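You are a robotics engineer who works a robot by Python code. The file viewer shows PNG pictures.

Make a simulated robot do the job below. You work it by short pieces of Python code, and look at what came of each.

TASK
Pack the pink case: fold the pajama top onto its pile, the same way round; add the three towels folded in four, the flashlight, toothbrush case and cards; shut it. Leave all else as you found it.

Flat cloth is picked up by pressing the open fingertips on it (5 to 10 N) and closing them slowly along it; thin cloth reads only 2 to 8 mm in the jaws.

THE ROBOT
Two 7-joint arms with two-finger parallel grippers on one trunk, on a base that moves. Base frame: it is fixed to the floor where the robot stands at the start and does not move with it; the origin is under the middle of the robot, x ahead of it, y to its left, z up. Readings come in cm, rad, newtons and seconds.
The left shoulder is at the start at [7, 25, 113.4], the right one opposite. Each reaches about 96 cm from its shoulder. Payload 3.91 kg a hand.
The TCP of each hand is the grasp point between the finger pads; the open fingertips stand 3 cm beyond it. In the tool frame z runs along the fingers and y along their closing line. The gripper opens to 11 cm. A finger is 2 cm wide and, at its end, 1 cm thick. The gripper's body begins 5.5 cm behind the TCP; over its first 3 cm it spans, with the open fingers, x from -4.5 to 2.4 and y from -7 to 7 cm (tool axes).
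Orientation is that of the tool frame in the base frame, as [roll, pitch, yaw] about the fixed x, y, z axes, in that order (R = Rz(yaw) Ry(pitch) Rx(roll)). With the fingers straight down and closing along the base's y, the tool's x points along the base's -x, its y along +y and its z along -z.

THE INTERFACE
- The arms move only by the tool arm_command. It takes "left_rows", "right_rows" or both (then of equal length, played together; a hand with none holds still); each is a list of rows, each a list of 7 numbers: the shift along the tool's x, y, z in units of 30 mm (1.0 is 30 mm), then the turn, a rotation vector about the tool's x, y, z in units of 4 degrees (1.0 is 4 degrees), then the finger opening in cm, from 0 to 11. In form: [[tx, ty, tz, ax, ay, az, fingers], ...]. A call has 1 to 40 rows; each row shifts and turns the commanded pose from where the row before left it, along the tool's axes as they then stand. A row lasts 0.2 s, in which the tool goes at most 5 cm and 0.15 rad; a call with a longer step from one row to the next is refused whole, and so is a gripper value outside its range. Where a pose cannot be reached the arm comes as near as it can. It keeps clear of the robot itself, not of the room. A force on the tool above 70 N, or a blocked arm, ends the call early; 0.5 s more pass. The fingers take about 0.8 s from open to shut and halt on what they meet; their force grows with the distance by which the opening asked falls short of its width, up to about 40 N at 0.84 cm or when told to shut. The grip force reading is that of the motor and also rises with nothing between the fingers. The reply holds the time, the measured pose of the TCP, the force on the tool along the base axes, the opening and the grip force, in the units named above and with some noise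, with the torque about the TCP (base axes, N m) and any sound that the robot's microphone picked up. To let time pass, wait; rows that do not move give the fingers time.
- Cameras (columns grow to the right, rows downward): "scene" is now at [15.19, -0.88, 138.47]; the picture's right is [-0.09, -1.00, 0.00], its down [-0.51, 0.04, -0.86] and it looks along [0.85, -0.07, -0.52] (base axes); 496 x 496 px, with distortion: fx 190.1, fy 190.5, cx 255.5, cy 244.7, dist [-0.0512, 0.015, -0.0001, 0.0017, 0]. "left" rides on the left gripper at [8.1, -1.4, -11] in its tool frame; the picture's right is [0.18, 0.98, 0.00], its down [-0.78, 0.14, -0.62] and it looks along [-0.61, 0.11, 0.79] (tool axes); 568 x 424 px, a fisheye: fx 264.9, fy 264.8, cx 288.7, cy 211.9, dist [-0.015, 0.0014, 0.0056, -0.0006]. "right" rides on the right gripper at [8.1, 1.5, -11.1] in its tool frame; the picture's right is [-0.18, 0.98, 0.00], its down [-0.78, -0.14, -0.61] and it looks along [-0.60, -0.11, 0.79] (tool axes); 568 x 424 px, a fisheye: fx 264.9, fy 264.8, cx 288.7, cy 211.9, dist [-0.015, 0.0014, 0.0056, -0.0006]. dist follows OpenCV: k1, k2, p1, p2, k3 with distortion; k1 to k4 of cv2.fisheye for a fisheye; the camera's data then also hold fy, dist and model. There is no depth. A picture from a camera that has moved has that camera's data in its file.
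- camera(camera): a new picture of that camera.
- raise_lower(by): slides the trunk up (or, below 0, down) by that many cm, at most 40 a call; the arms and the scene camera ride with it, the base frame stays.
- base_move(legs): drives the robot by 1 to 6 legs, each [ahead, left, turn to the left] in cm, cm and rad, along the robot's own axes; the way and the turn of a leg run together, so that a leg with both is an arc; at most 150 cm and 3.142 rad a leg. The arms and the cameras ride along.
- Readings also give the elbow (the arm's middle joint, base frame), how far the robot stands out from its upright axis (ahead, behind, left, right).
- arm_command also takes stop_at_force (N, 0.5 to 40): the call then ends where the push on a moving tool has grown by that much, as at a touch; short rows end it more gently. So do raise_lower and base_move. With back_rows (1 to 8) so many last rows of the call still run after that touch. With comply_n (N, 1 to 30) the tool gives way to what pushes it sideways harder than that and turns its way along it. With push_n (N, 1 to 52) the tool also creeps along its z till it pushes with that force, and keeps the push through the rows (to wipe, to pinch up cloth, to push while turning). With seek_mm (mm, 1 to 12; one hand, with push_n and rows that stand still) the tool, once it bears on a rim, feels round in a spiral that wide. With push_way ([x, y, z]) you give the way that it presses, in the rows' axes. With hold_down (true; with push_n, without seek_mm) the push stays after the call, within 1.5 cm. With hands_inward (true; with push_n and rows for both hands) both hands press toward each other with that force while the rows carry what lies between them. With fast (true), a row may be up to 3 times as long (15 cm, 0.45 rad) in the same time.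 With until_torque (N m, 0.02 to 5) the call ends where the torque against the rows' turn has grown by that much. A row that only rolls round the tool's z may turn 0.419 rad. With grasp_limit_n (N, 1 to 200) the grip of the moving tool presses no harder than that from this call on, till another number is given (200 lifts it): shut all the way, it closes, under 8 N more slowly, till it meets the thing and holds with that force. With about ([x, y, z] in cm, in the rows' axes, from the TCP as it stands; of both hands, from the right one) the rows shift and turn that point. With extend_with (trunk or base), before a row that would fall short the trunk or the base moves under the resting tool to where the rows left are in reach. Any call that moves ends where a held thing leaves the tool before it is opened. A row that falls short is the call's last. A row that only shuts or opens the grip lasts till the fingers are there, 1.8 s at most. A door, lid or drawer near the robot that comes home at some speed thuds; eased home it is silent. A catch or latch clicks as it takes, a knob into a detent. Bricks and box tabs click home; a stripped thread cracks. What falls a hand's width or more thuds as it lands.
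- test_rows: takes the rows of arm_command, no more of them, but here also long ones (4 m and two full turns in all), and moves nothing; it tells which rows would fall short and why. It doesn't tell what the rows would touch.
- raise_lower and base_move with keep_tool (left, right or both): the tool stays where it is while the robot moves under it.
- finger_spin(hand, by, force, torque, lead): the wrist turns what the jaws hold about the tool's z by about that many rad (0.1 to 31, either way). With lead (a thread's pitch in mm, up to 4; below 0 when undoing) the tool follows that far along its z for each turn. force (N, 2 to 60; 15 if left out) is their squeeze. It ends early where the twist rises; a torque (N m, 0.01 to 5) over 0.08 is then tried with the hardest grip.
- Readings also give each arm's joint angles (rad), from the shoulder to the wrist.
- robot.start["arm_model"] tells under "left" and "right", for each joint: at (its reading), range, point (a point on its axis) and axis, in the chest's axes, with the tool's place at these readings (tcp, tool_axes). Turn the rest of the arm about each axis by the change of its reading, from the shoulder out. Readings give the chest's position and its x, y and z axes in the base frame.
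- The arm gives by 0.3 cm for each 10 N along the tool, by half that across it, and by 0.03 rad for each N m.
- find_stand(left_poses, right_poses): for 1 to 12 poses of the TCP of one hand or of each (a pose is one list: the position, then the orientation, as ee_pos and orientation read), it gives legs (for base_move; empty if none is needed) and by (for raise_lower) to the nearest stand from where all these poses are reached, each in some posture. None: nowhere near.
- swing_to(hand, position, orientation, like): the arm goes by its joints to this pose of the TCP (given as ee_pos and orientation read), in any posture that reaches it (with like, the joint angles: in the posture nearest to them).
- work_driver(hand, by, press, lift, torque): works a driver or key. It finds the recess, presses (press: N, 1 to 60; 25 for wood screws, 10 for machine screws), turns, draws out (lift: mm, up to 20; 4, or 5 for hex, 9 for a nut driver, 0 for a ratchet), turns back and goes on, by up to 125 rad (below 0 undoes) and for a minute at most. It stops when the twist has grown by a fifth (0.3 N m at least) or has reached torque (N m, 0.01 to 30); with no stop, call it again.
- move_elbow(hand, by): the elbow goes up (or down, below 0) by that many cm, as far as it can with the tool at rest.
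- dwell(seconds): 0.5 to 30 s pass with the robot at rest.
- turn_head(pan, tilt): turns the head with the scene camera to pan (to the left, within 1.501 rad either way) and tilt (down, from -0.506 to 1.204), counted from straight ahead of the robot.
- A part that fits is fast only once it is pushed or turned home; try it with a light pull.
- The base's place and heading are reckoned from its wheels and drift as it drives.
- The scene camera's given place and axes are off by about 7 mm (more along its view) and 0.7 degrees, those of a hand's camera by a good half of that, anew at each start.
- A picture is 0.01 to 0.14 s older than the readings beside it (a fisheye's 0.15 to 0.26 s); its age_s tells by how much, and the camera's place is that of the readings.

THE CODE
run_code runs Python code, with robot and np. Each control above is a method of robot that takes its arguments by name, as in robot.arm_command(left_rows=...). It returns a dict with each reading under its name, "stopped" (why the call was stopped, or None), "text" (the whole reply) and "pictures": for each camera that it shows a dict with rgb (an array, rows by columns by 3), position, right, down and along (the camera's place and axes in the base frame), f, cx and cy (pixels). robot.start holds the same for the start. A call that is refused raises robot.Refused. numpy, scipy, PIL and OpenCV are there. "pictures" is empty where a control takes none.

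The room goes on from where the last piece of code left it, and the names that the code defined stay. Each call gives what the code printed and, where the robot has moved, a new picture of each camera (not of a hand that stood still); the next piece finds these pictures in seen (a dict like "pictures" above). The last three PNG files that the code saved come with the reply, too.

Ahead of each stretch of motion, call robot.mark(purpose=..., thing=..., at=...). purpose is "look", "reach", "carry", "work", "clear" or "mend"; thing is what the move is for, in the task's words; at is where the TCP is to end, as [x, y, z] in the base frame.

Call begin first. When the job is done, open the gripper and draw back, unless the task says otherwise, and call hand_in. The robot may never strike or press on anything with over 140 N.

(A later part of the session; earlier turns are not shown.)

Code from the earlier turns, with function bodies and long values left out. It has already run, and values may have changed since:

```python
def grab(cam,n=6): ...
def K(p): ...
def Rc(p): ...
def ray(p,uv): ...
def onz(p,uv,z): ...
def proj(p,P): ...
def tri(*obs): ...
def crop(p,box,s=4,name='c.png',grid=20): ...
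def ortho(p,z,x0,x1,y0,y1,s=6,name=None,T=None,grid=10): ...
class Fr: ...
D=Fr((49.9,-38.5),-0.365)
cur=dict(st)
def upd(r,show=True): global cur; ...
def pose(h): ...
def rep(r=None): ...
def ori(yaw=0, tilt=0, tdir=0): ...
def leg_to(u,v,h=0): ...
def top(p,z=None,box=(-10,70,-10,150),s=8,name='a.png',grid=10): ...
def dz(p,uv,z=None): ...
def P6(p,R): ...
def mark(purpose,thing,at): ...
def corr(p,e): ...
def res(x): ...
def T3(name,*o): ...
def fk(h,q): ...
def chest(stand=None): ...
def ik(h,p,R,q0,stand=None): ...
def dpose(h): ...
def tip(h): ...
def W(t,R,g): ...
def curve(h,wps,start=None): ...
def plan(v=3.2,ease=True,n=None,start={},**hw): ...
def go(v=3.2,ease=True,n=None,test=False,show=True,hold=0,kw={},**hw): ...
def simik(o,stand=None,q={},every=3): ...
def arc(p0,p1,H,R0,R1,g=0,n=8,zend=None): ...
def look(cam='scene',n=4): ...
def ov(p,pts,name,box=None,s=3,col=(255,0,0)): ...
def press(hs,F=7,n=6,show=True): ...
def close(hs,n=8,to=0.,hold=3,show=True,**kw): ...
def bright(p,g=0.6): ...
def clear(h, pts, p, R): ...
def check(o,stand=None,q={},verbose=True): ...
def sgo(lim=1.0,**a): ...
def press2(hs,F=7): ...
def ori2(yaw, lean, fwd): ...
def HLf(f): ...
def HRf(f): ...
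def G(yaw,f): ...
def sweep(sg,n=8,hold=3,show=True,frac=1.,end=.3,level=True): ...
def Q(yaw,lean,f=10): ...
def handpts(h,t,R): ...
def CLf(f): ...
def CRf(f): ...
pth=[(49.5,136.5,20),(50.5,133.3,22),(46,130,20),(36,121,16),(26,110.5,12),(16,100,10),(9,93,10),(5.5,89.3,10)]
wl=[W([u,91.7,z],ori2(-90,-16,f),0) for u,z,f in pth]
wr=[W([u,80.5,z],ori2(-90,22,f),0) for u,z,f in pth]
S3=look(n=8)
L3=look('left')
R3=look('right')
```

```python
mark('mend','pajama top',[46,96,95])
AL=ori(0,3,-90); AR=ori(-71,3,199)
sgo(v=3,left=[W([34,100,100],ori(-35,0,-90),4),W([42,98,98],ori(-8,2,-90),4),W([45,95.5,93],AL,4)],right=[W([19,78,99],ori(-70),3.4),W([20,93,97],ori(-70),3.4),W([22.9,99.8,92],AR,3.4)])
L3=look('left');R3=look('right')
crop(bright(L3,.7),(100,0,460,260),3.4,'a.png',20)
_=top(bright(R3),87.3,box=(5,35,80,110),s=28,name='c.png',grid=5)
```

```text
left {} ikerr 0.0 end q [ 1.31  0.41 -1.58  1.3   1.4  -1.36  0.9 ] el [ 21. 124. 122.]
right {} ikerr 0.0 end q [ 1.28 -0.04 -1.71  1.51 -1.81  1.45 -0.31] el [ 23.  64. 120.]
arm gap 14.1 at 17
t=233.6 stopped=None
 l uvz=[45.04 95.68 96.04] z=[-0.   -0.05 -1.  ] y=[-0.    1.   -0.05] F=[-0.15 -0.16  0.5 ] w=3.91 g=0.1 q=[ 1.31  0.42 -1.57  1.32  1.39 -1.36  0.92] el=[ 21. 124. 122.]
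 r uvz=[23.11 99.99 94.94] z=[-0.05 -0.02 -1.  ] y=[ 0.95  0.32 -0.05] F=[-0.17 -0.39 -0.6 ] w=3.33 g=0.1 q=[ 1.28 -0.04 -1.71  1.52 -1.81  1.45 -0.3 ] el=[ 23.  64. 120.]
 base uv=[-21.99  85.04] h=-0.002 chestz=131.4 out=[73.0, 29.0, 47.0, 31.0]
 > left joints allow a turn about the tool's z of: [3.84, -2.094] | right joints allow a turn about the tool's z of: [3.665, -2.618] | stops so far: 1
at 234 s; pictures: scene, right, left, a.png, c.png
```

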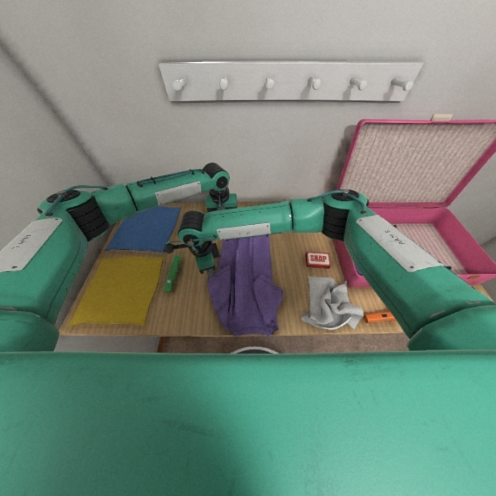

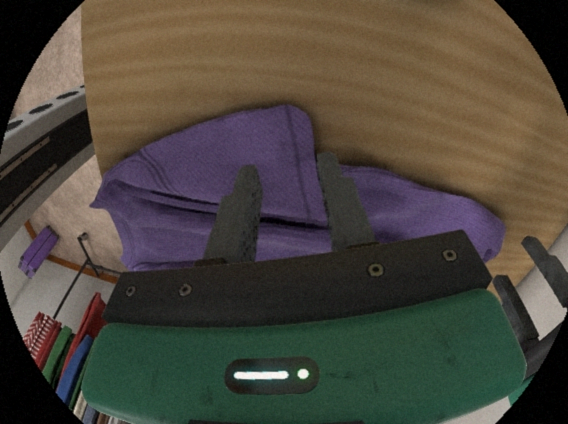

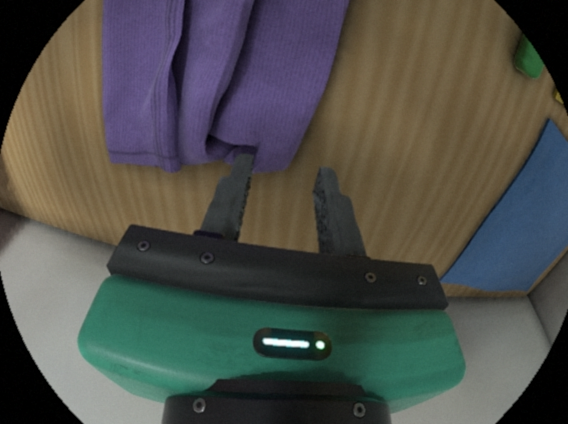

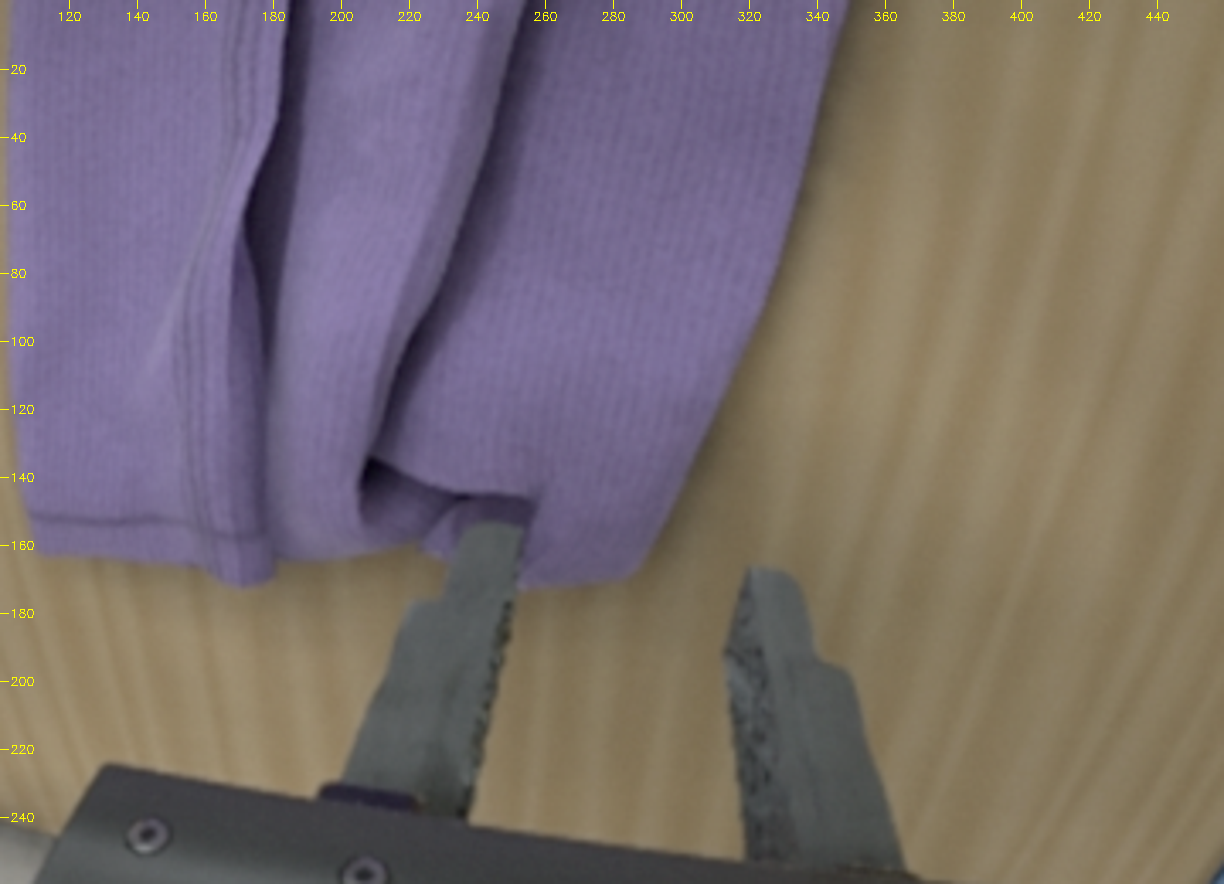

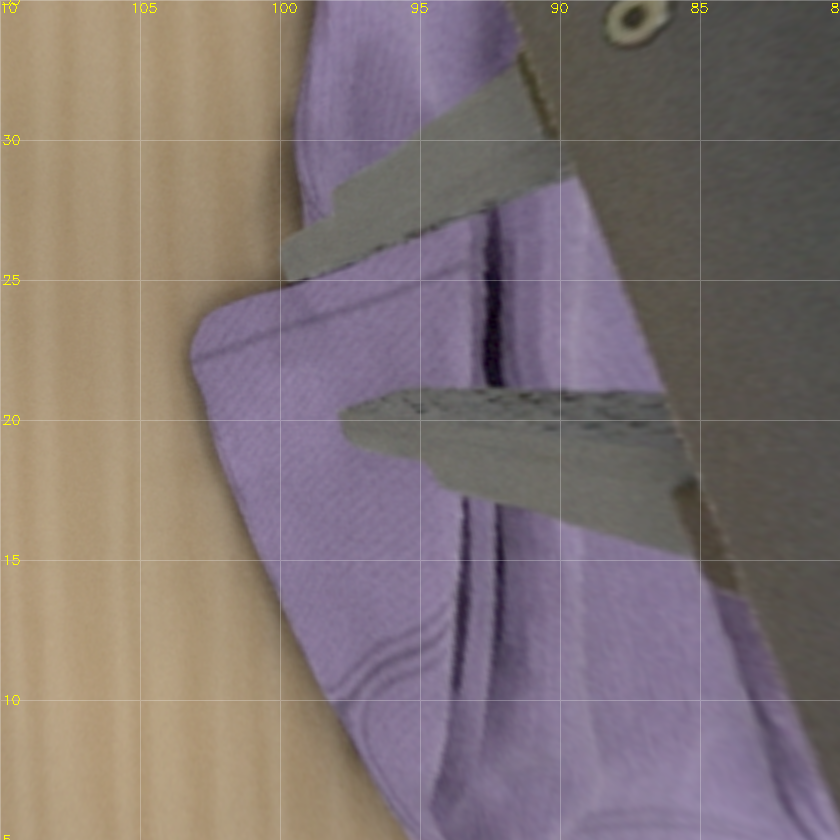

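```python
e=dz(L3,[(288,167),(303,140),(312,120),(325,85)],87); print(e)
ve=np.interp(45,e[::-1,0],e[::-1,1]); print(ve)
go(v=1.8,ease=False,left=[W([45,ve-1.2,90],AL,3.3),W([45,ve-1.2,87.0],AL,3.3)],right=[W([23.1,101,89.5],AR,3.3),W([23.1,101,87.0],AR,3.3)],show=False)
press2(['left','right'])
sweep({'left':-1,'right':-1})
L3=look('left');R3=look('right')
crop(bright(L3,.7),(100,0,460,260),3,'a.png',20)
crop(bright(R3,.7),(100,0,460,260),3,'b.png',20)
```

```text
[[47.71 95.96 87.  ]
 [44.94 96.7  87.  ]
 [43.07 97.04 87.  ]
 [40.01 97.38 87.  ]]
96.68507580174138
pressed [('left', array([45.07, 95.45, 86.75]), 7.0), ('right', array([ 23.1 , 100.93,  86.35]), 6.6)]
t=239.3 stopped=None
 l uvz=[45.04 94.14 89.82] z=[ 0.01 -0.06 -1.  ] y=[ 0.    1.   -0.06] F=[0.33 1.94 7.4 ] w=0.32 g=9.1 q=[ 1.22  0.35 -1.59  1.22  1.34 -1.28  0.89] el=[ 21. 122. 118.]
 r uvz=[ 21.91 100.52  89.41] z=[-0.04 -0.02 -1.  ] y=[ 0.94  0.33 -0.05] F=[1.78 1.22 8.7 ] w=0.32 g=40.1 q=[ 1.2  -0.07 -1.78  1.46 -1.89  1.38 -0.31] el=[ 22.  65. 117.]
 base uv=[-21.99  85.04] h=-0.002 chestz=131.6 out=[72.0, 29.0, 45.0, 31.0]
 > left joints allow a turn about the tool's z of: [3.84, -2.094] | right joints allow a turn about the tool's z of: [3.665, -2.618] | stops so far: 1
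at 239 s; pictures: scene, right, left, a.png, b.png
```

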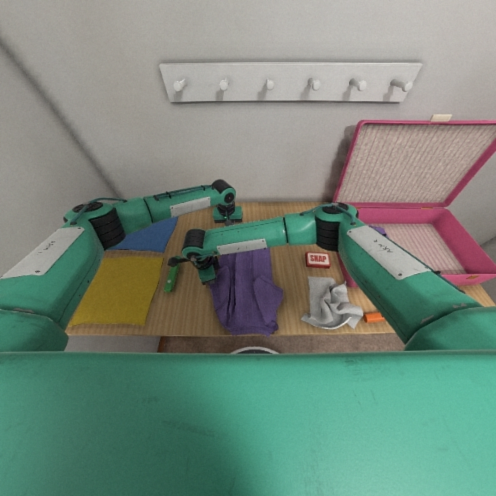

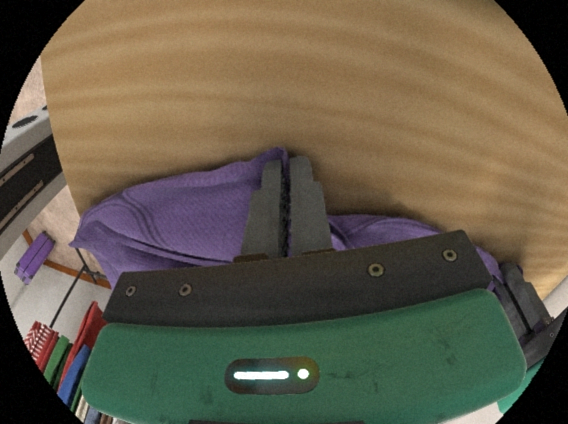

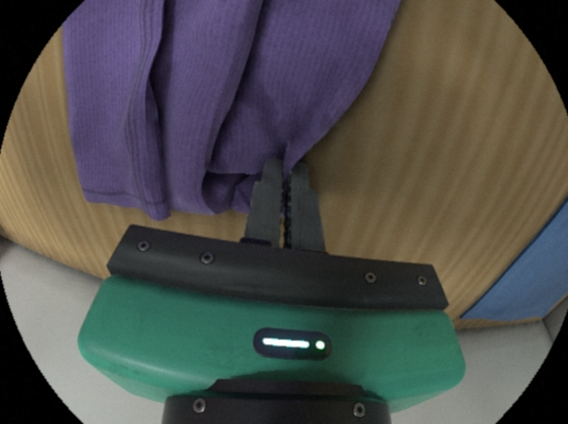

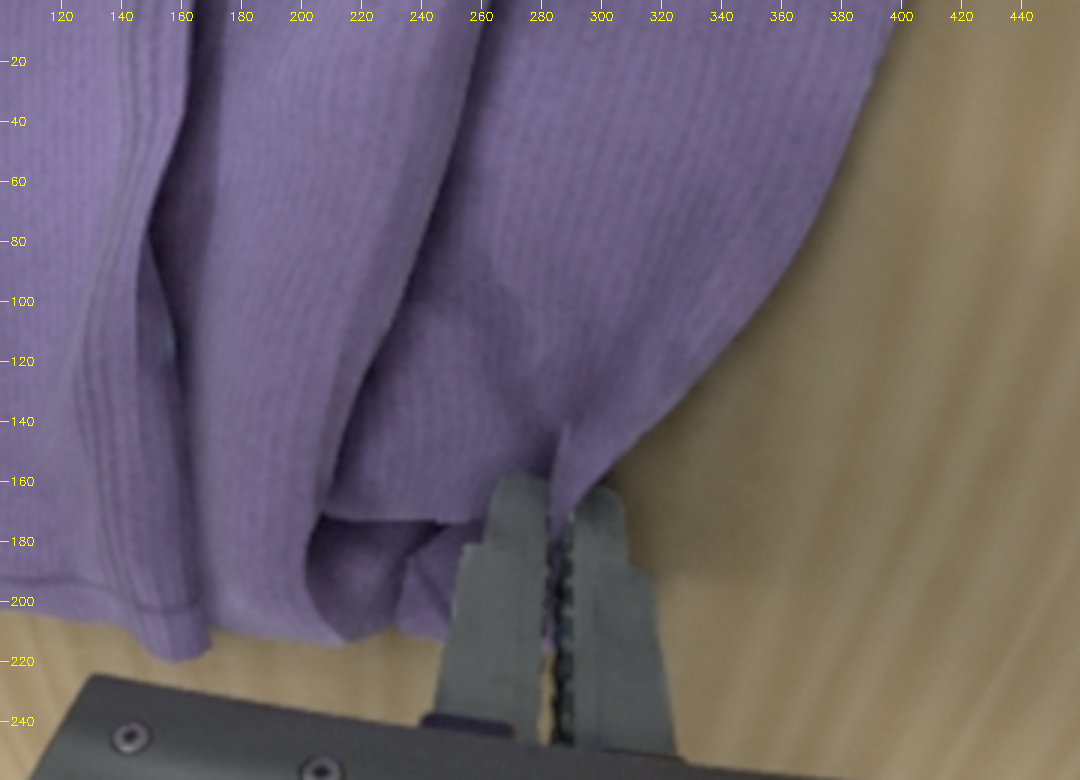

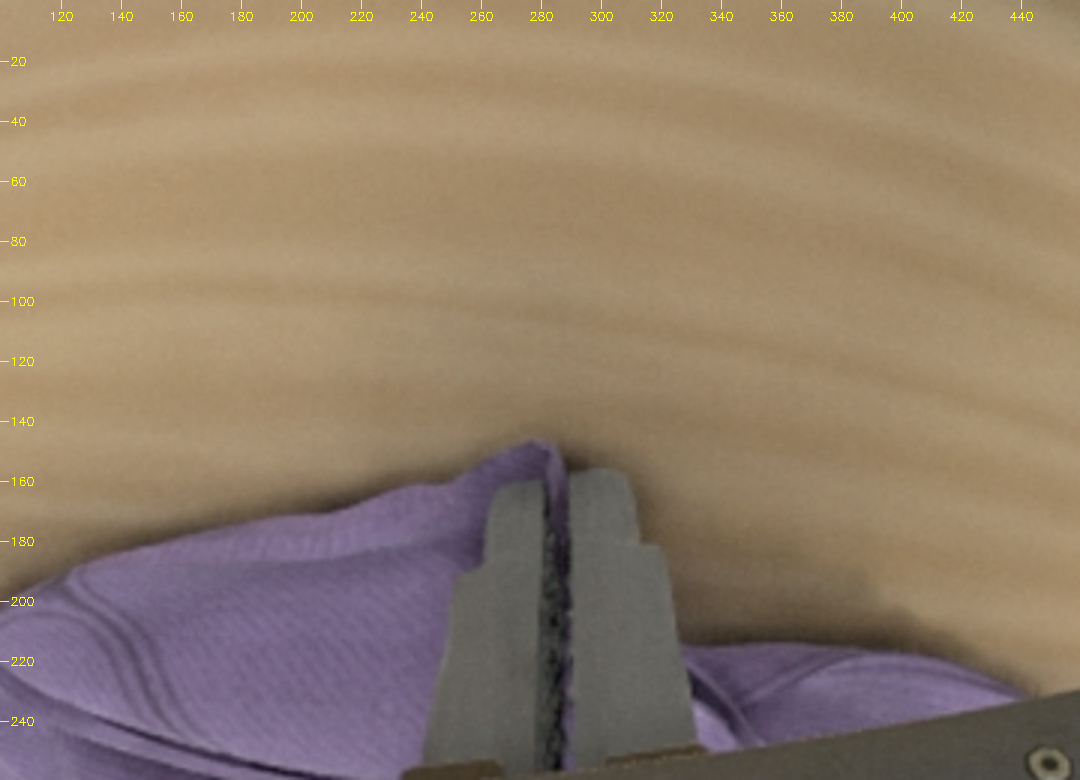

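```python
sgo(v=1.8,left=[W([45,94.5,91],ori(0,0,-90),0),W([45.3,97,95.5],ori(0,5,-90),0),W([45.5,100.5,95],ori(0,12,-90),0)],right=[W([21.8,100.5,92],ori(-65),0),W([21.5,101.5,97],ori(-52,4,-110),0),W([21.3,104.5,97.5],ori(-40,8,-120),0)])
S3=look(n=8);L3=look('left');R3=look('right'); _=top(bright(S3),87.3,box=(-5,65,60,115),s=14,name='a.png',grid=5)
crop(bright(L3,.7),(0,0,460,260),2.8,'b.png',20)
crop(bright(R3,.7),(0,0,460,280),2.8,'c.png',20)
```

```text
left {} ikerr 0.0 end q [ 1.27  0.56 -1.48  1.35  1.49 -1.3   0.76] el [ 18. 130. 121.]
right {} ikerr 0.0 end q [ 1.37 -0.21 -1.69  1.39 -1.67  1.58 -0.82] el [ 23.  70. 124.]
arm gap 13.8 at 13
t=242.4 stopped=None
 l uvz=[ 45.66 101.01  97.63] z=[-0.01 -0.2  -0.98] y=[-0.    0.98 -0.2 ] F=[-0.02 -0.22  0.1 ] w=0.32 g=8.2 q=[ 1.27  0.56 -1.48  1.36  1.48 -1.31  0.77] el=[ 18. 130. 121.]
 r uvz=[ 21.52 104.8  100.1 ] z=[-0.07 -0.12 -0.99] y=[ 0.64  0.76 -0.14] F=[-0.37 -0.14 -0.6 ] w=0.30 g=39.9 q=[ 1.38 -0.21 -1.7   1.41 -1.67  1.57 -0.81] el=[ 23.  70. 124.]
 base uv=[-21.99  85.04] h=-0.002 chestz=131.5 out=[73.0, 29.0, 53.0, 32.0]
 > left joints allow a turn about the tool's z of: [3.665, -2.269] | right joints allow a turn about the tool's z of: [3.84, -2.094] | stops so far: 1
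at 243 s; pictures: scene, right, left, a.png, b.png, c.png
```

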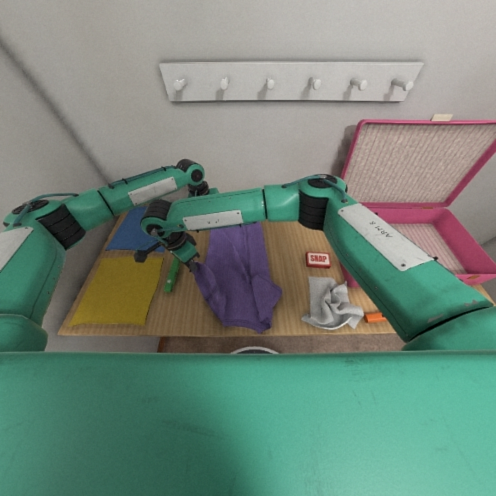

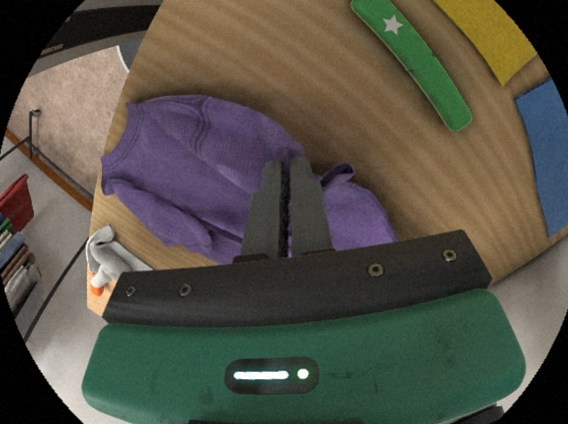

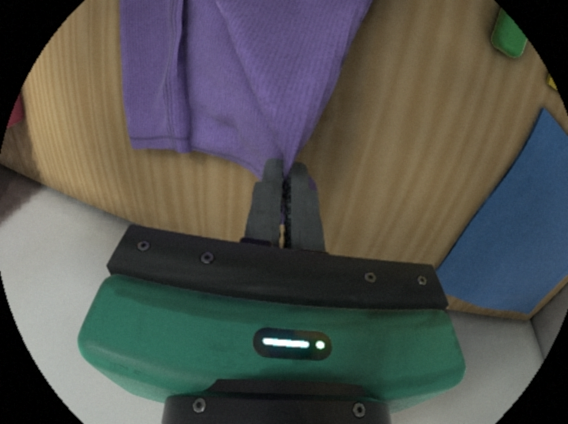

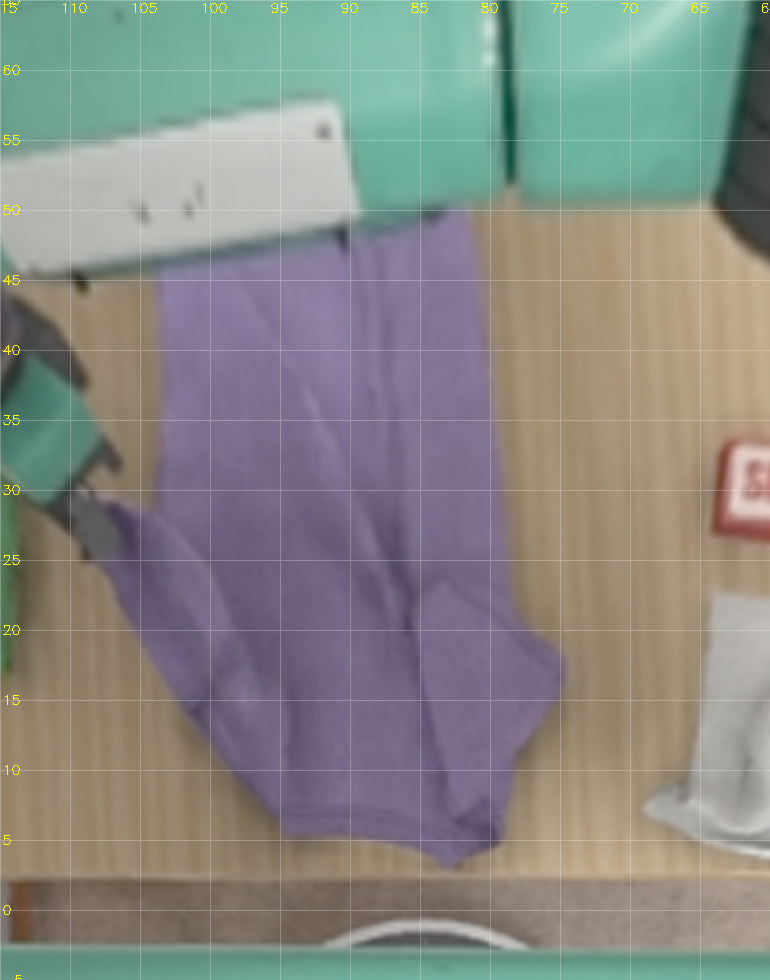

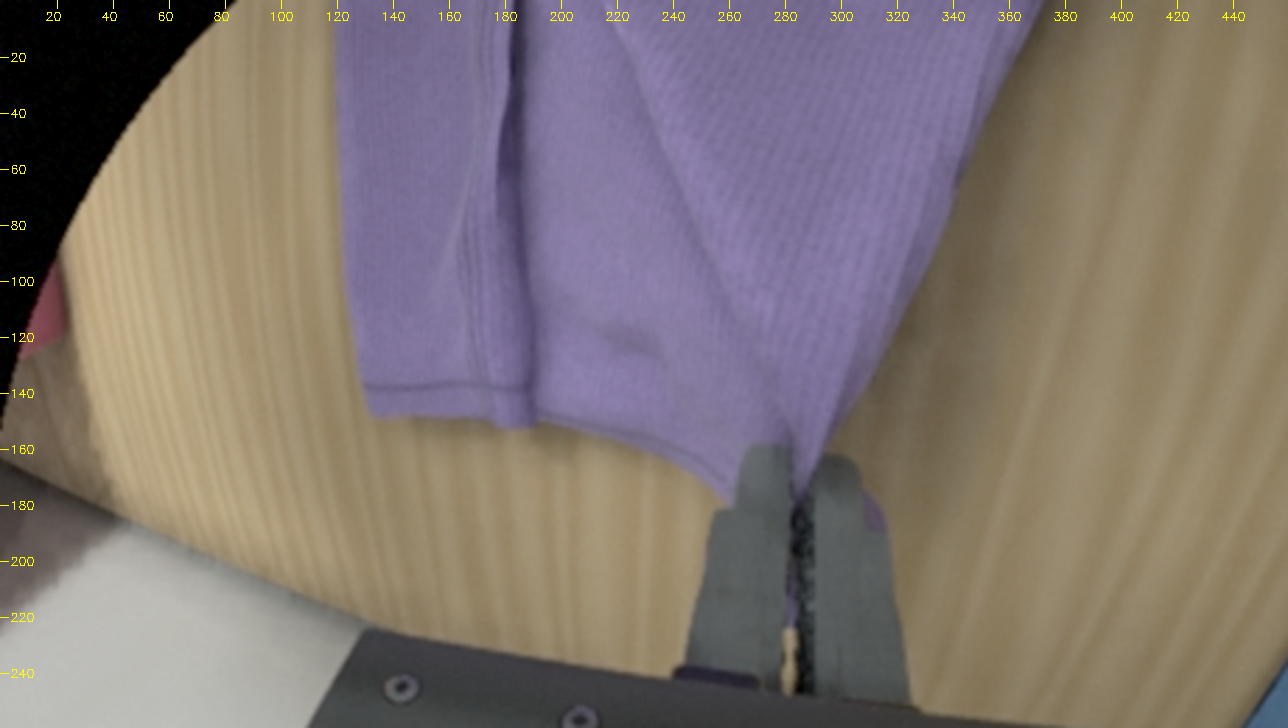

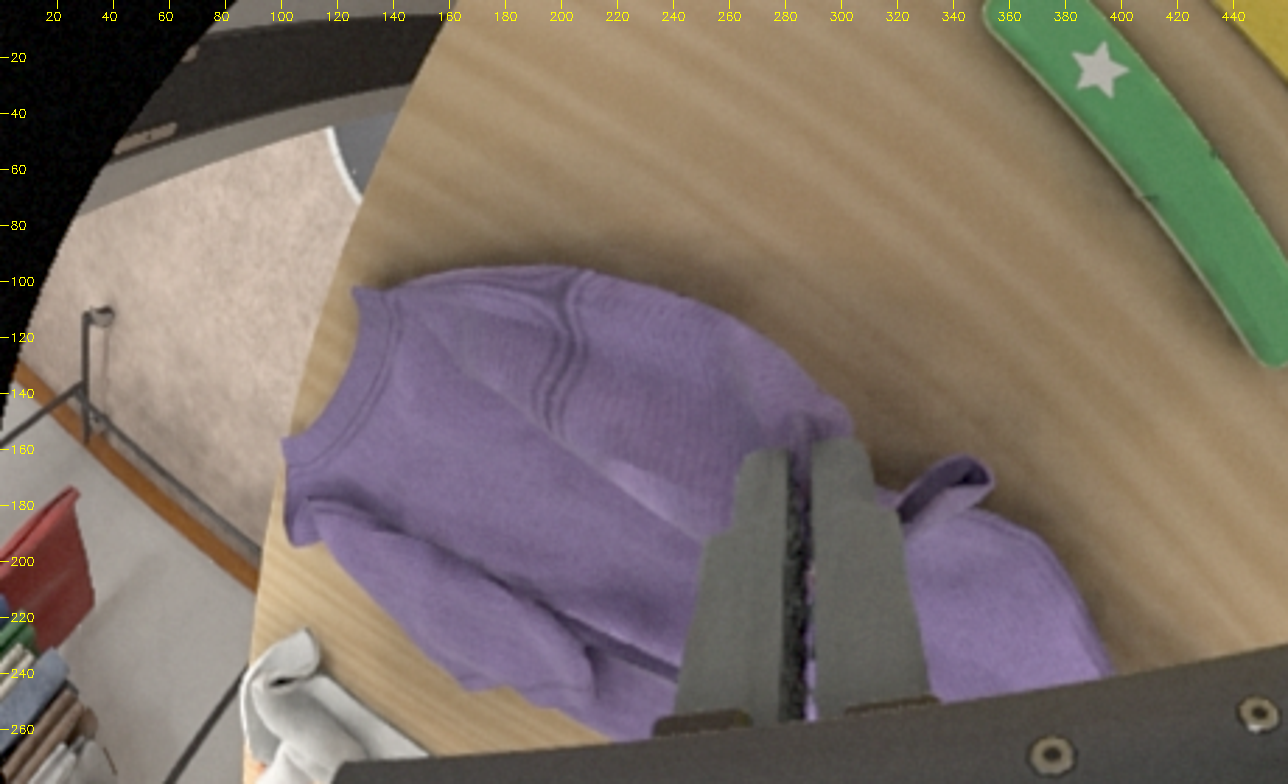

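```python
sgo(v=1.8,left=[W([45.3,103,92],ori(0,8,-90),0),W([44.8,105.5,88],ori(3,0,-90),0)],right=[W([17,109,94],ori(-35,0,-120),0),W([14.5,112.5,88.8],ori(-30,8,60),0)])
S3=look(n=8);L3=look('left');R3=look('right'); _=top(bright(S3),87.,box=(-5,65,60,120),s=14,name='a.png',grid=5)
_=top(bright(L3),87.,box=(20,65,70,120),s=14,name='b.png',grid=5)
crop(bright(R3,.7),(0,0,460,280),2.8,'c.png',20)
```

```text
left {} ikerr 0.0 end q [ 1.23  0.55 -1.58  1.3   1.34 -1.32  0.84] el [ 18. 129. 120.]
right {} ikerr 0.0 end q [ 1.23 -0.32 -1.85  1.43 -1.98  1.27 -0.77] el [ 20.  74. 119.]
arm gap 13.9 at 0
t=245.4 stopped=None
 l uvz=[ 44.77 105.49  90.94] z=[ 0. -0. -1.] y=[-0.05  1.   -0.  ] F=[-0.08 -0.35  0.1 ] w=0.32 g=8.5 q=[ 1.24  0.56 -1.59  1.32  1.33 -1.31  0.85] el=[ 18. 130. 120.]
 r uvz=[ 14.31 112.1   91.73] z=[ 0.06  0.12 -0.99] y=[0.5  0.86 0.13] F=[-0.14 -0.48 -0.4 ] w=0.30 g=40.2 q=[ 1.24 -0.32 -1.85  1.44 -1.97  1.27 -0.76] el=[ 20.  74. 119.]
 base uv=[-21.99  85.04] h=-0.002 chestz=131.5 out=[72.0, 29.0, 52.0, 32.0]
 > left joints allow a turn about the tool's z of: [3.84, -2.269] | right joints allow a turn about the tool's z of: [2.967, -2.269] | stops so far: 1
at 249 s; pictures: scene, right, left, a.png, b.png, c.png
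```

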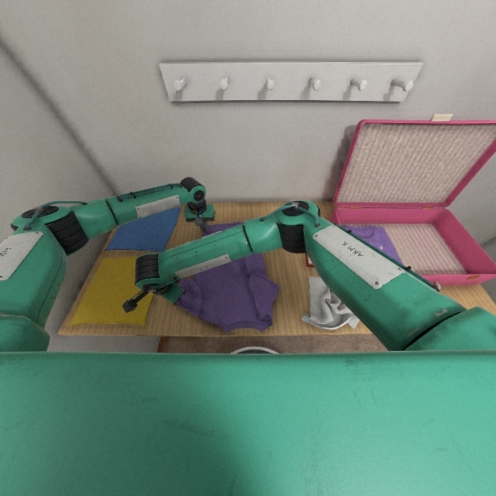

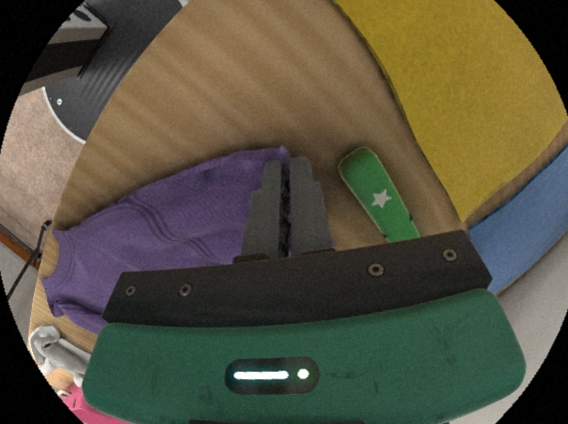

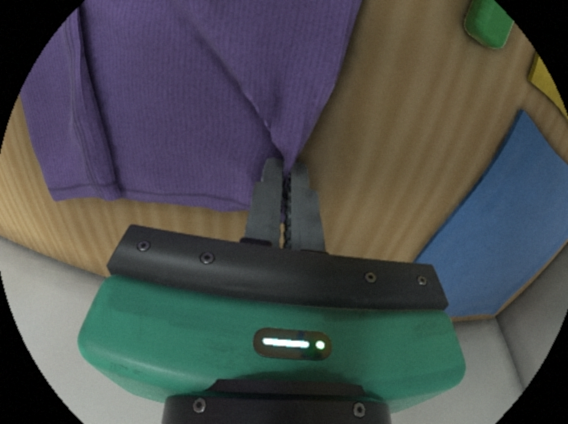

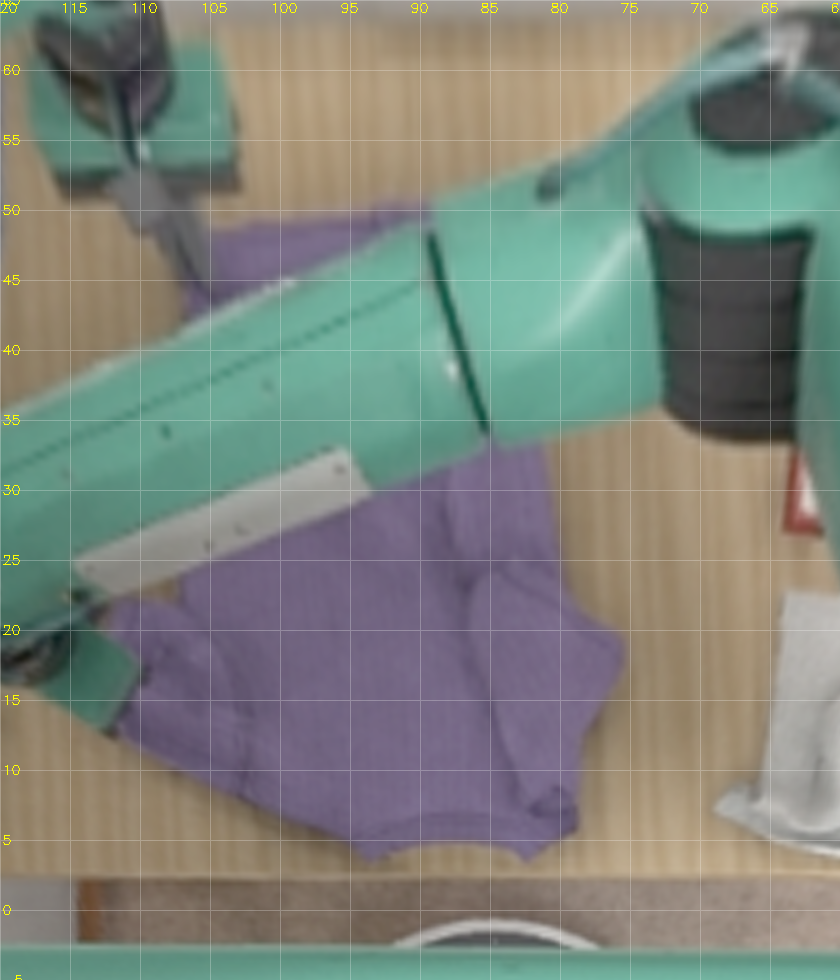

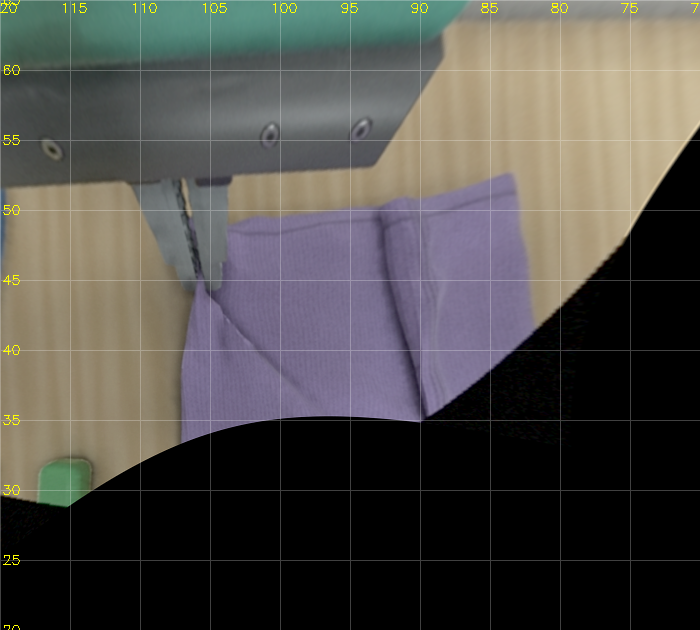

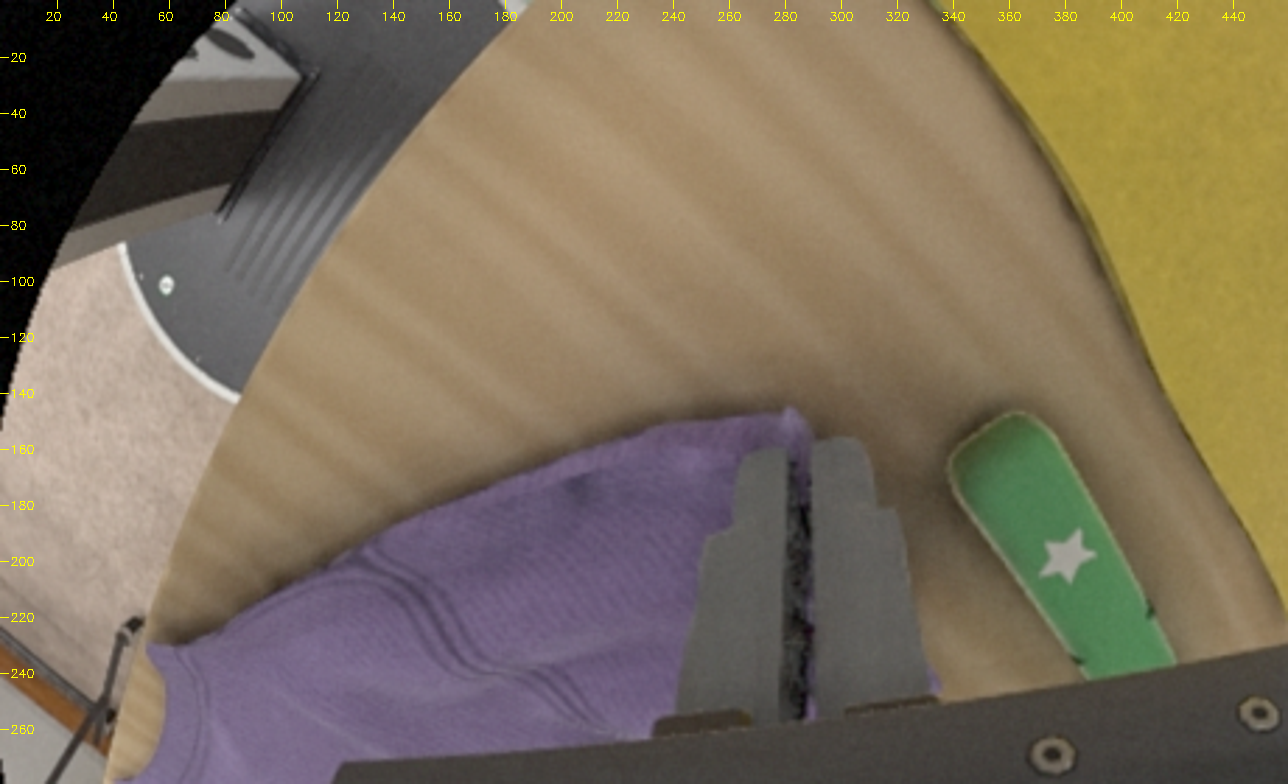

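```python
ReL=ori(5,40,95); ReR=ori(32,36,122)
aL=arc(tip('left'),[45.5,96.8,88.1],3.0,dpose('left')[1],ReL); aR=arc(tip('right'),[17,85.3,90.8],9.5,dpose('right')[1],ReR)
sgo(v=2.2,left=aL,right=aR)
S3=look(n=8);L3=look('left');R3=look('right'); _=top(bright(S3),87.,box=(-5,65,60,120),s=14,name='a.png',grid=5)
```

```text
left {'desk': (3.5, 19)} ikerr 0.0 end q [ 1.28 -0.02 -1.86  0.79  1.16 -1.75  1.  ] el [ 23. 107. 119.]
right {'desk': (7.0, 19)} ikerr 0.0 end q [ 1.19  0.6  -1.75  1.93 -1.5   0.89 -2.53] el [ 17.  39. 118.]
arm gap 19.1 at 0
t=258.1 stopped=None
 l uvz=[45.62 94.94 90.34] z=[-0.06  0.64 -0.77] y=[-0.07  0.76  0.64] F=[-0.04  0.09  0.1 ] w=0.30 g=8.0 q=[ 1.28 -0.   -1.84  0.83  1.15 -1.76  1.01] el=[ 23. 108. 120.]
 r uvz=[17.96 83.89 93.17] z=[-0.31  0.5  -0.81] y=[-0.43  0.69  0.59] F=[-0.3  -0.33 -0.4 ] w=0.30 g=40.1 q=[ 1.19  0.59 -1.75  1.94 -1.52  0.89 -2.5 ] el=[ 16.  39. 118.]
 base uv=[-21.99  85.04] h=-0.002 chestz=131.5 out=[74.0, 29.0, 31.0, 53.0]
 > left joints allow a turn about the tool's z of: [4.014, -2.094] | right joints allow a turn about the tool's z of: [6.283, -0.349] | stops so far: 1
at 258 s; pictures: scene, right, left, a.png
```

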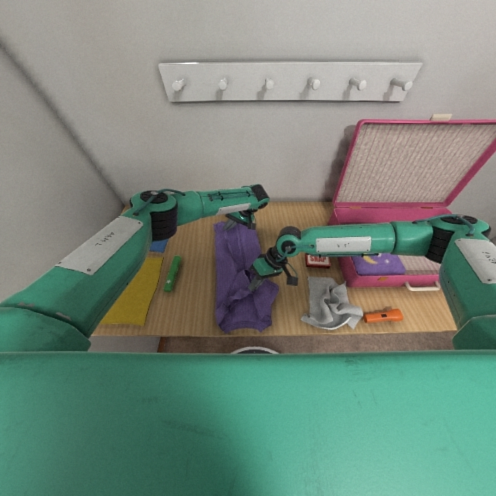

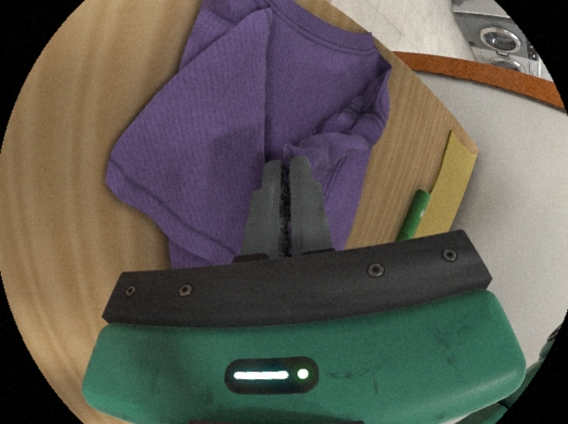

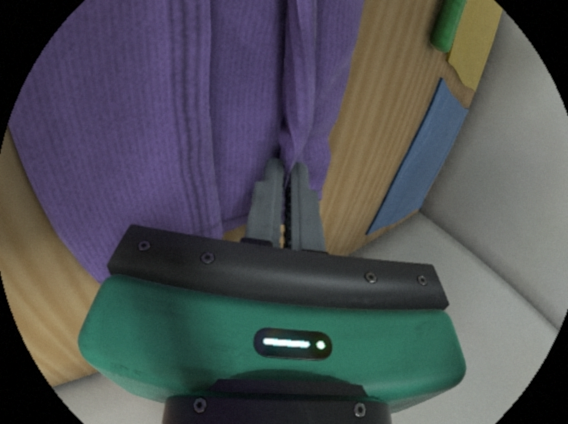

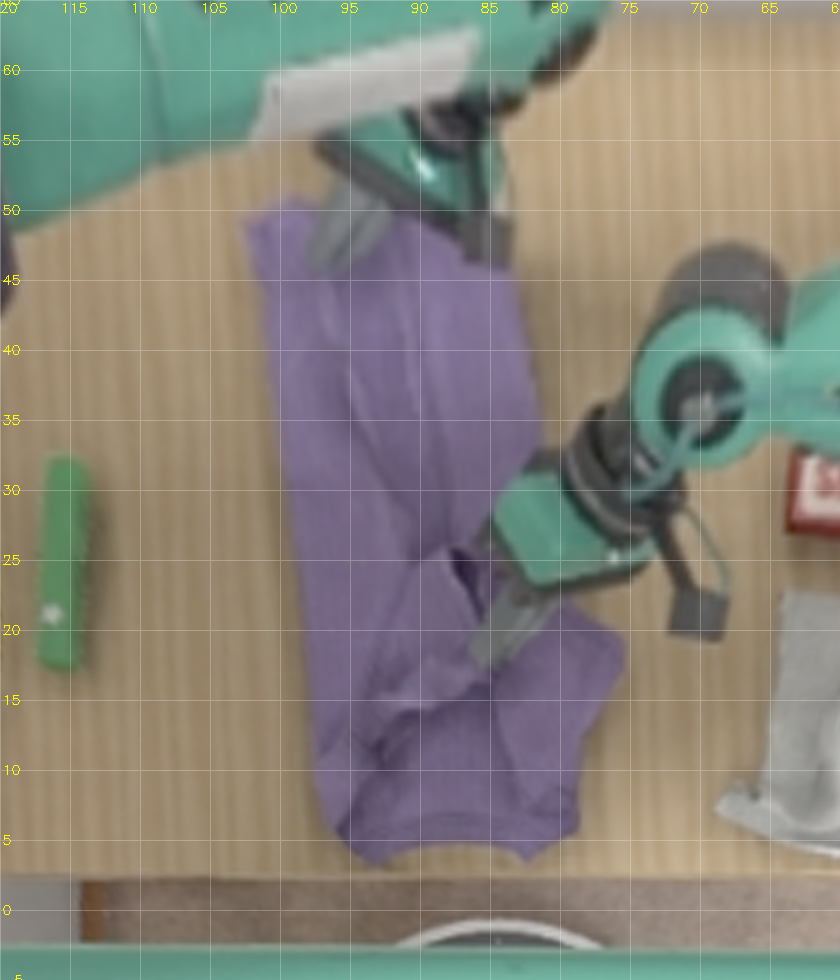

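```python
sgo(v=1.6,right=[W([14.5,88.6,89.4],ori(25,34,115),0)],show=False)
close(['left','right'],n=2,to=2.2,hold=1,show=False)
BR=ori(-33,3,57)
sgo(v=2.6,left=[W([45.7,94,88.7],ReL,2.4),W([45.5,91.5,91],ori(5,36,95),2.6),W([44,94,98],ori(-10,18,95),3),W([42,104,103],ori(-45,0,95),3)],
    right=[W([15.2,87,91.5],ori(25,34,115),2.4),W([16.5,83,95],ori(10,24,100),2.8),W([18,78,95],ori(-15,10,70),3.2),W([18.3,76.5,92],ori(-10,2,80),3.2)])
S3=look(n=8);L3=look('left');R3=look('right'); _=top(bright(L3),87.3,box=(-5,65,60,120),s=14,name='a.png',grid=5)
_=top(bright(R3),87.3,box=(0,30,65,100),s=28,name='b.png',grid=5)
```

```text
right {'desk': (6.0, 5)} ikerr 0.0 end q [ 1.15  0.52 -1.78  1.98 -1.75  0.83 -2.18] el [ 17.  42. 117.]
arm gap 22.4 at 0
left {'desk': (3.4, 0)} ikerr 0.0 end q [ 1.42  0.64 -1.52  1.56  1.45 -1.53  0.13] el [ 18. 132. 127.]
right {'desk': (5.9, 0)} ikerr 0.0 end q [ 1.33  0.58 -1.84  2.13 -1.97  1.32 -1.34] el [ 18.  40. 123.]
arm gap 21.9 at 2
t=266.8 stopped=None
 l uvz=[ 42.02 103.97 106.07] z=[-0.  0. -1.] y=[0.71 0.71 0.  ] F=[-0.21 -0.29  0.2 ] w=3.10 g=0.1 q=[ 1.44  0.64 -1.54  1.57  1.46 -1.52  0.14] el=[ 18. 132. 127.]
 r uvz=[18.23 76.43 95.05] z=[ 0.01  0.03 -1.  ] y=[0.18 0.98 0.03] F=[-0.32 -0.01 -0.5 ] w=3.10 g=0.1 q=[ 1.33  0.57 -1.84  2.15 -1.98  1.32 -1.32] el=[ 18.  40. 123.]
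 base uv=[-21.99  85.04] h=0.000 chestz=131.6 out=[70.0, 29.0, 55.0, 53.0]
 > left joints allow a turn about the tool's z of: [3.142, -2.793] | right joints allow a turn about the tool's z of: [4.712, -1.745] | stops so far: 1
at 267 s; pictures: scene, right, left, a.png, b.png
```

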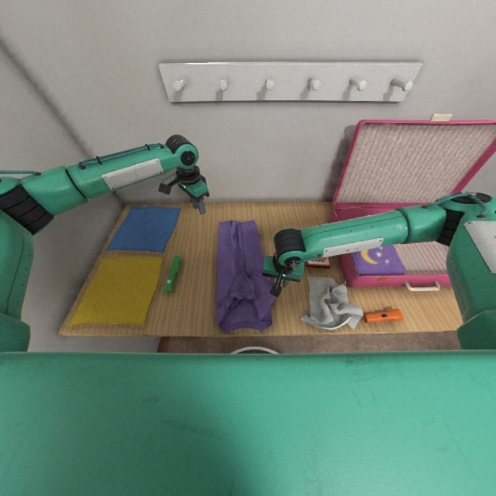

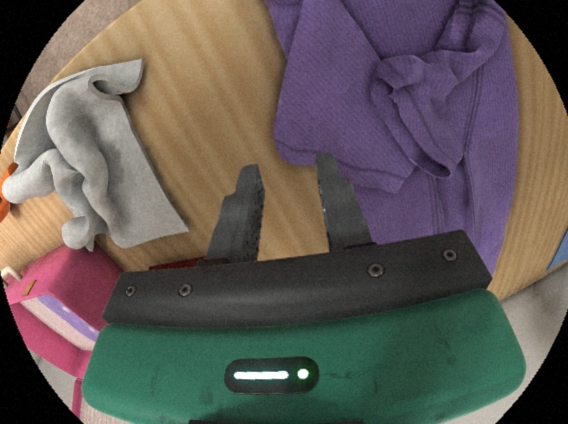

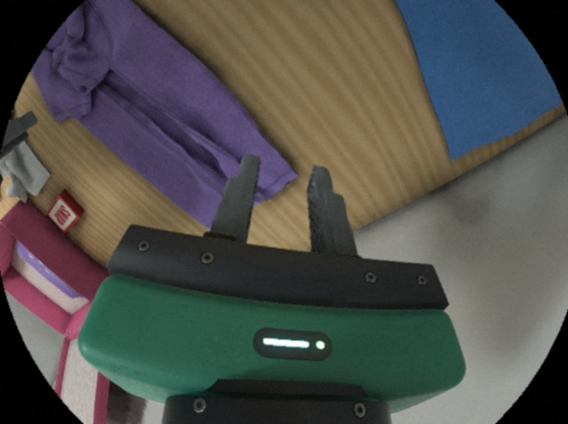

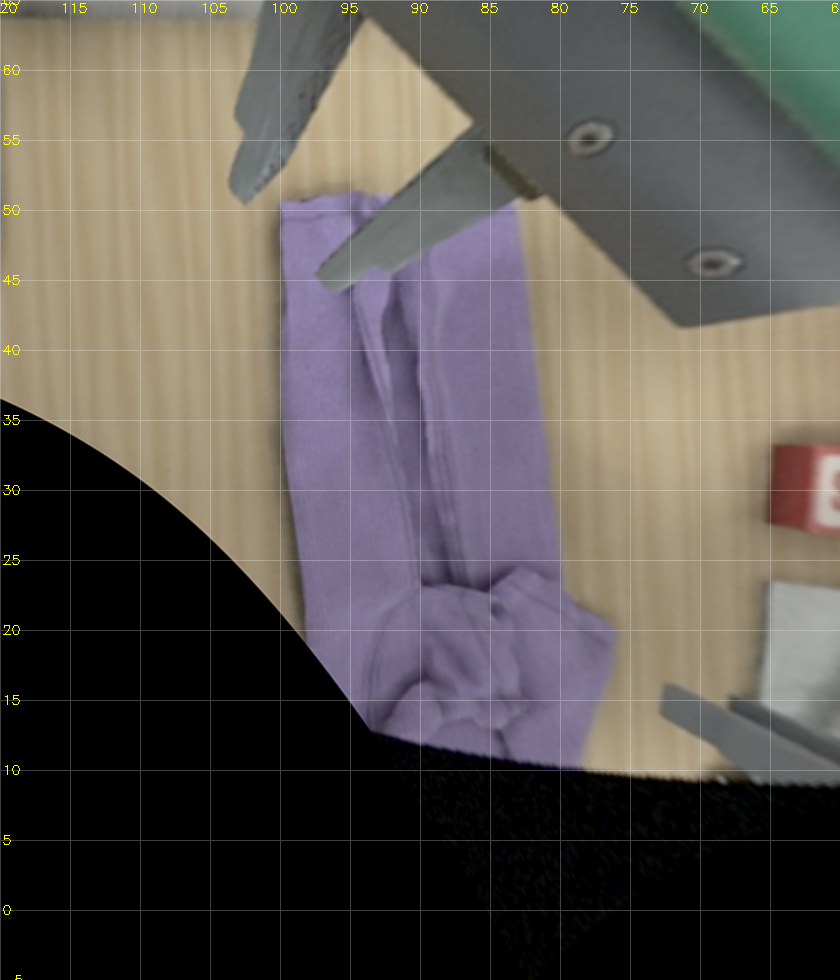

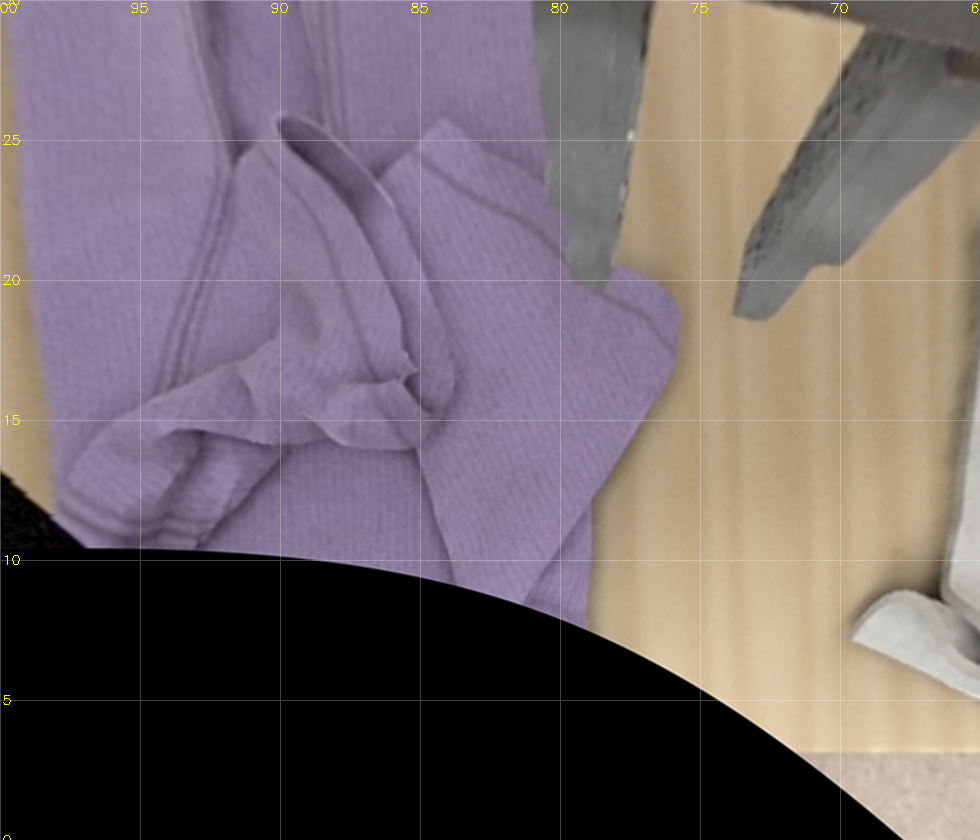

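```python
def inv(p,uvd,z): return proj(p,D.b([uvd[0],uvd[1],z]))[0]
T3('cuff top',(R3,inv(R3,(16.5,85.6),87.3)),(L3,inv(L3,(14.8,83),87.3)))
T3('lump',(R3,inv(R3,(16.8,91.3),87.3)),(L3,inv(L3,(15.8,89.5),87.3)))
T3('cuff low',(R3,inv(R3,(25.8,90),87.3)),(L3,inv(L3,(22.3,85),87.3)))
BR=ori(-8,3,82)
go(v=1.8,ease=False,right=[W([18.3,76.9,89.5],BR,3.0),W([18.3,76.9,87.0],BR,3.0)],show=False)
press2(['right'])
sweep({'right':1},n=7,show=False); print(cur['right_gripper_width'])
sgo(v=1.4,right=arc(tip('right'),[18.6,83,89.6],2.2,dpose('right')[1],ori(-5,35,-90),n=5))
S3=look(n=8);R3=look('right');L3=look('left')
crop(bright(R3,.7),(100,0,520,280),3,'c.png',20)
_=top(bright(L3),87.3,box=(5,45,70,105),s=24,name='a.png',grid=5)
```

```text
cuff top [16.   84.79 89.25] [0.18, 0.18]
lump [16.48 90.38 88.54] [0.15, 0.15]
cuff low [23.46 87.88 90.54] [0.39, 0.39]
pressed [('right', array([18.28, 76.97, 86.28]), 6.9)]
0.3
right {'desk': (5.8, 17)} ikerr 0.0 end q [ 1.34  0.   -1.98  1.68 -1.75  1.8  -1.29] el [ 24.  62. 121.]
arm gap 24.5 at 17
t=276.2 stopped=None
 l uvz=[ 41.99 104.03 106.06] z=[-0.  0. -1.] y=[0.71 0.71 0.  ] F=[-0.24 -0.2   0.3 ] w=3.10 g=0.0 q=[ 1.44  0.64 -1.54  1.57  1.46 -1.53  0.14] el=[ 18. 132. 127.]
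 r uvz=[18.6  84.75 91.81] z=[-0.   -0.58 -0.81] y=[ 0.09  0.81 -0.58] F=[ 0.04 -0.09 -0.7 ] w=0.28 g=6.4 q=[ 1.39 -0.02 -2.04  1.68 -1.69  1.75 -1.27] el=[ 24.  63. 123.]
 base uv=[-21.99  85.04] h=-0.002 chestz=131.5 out=[70.0, 29.0, 55.0, 32.0]
 > right joints allow a turn about the tool's z of: [4.363, -1.571] | stops so far: 1
at 276 s; pictures: scene, right, c.png, a.png
```

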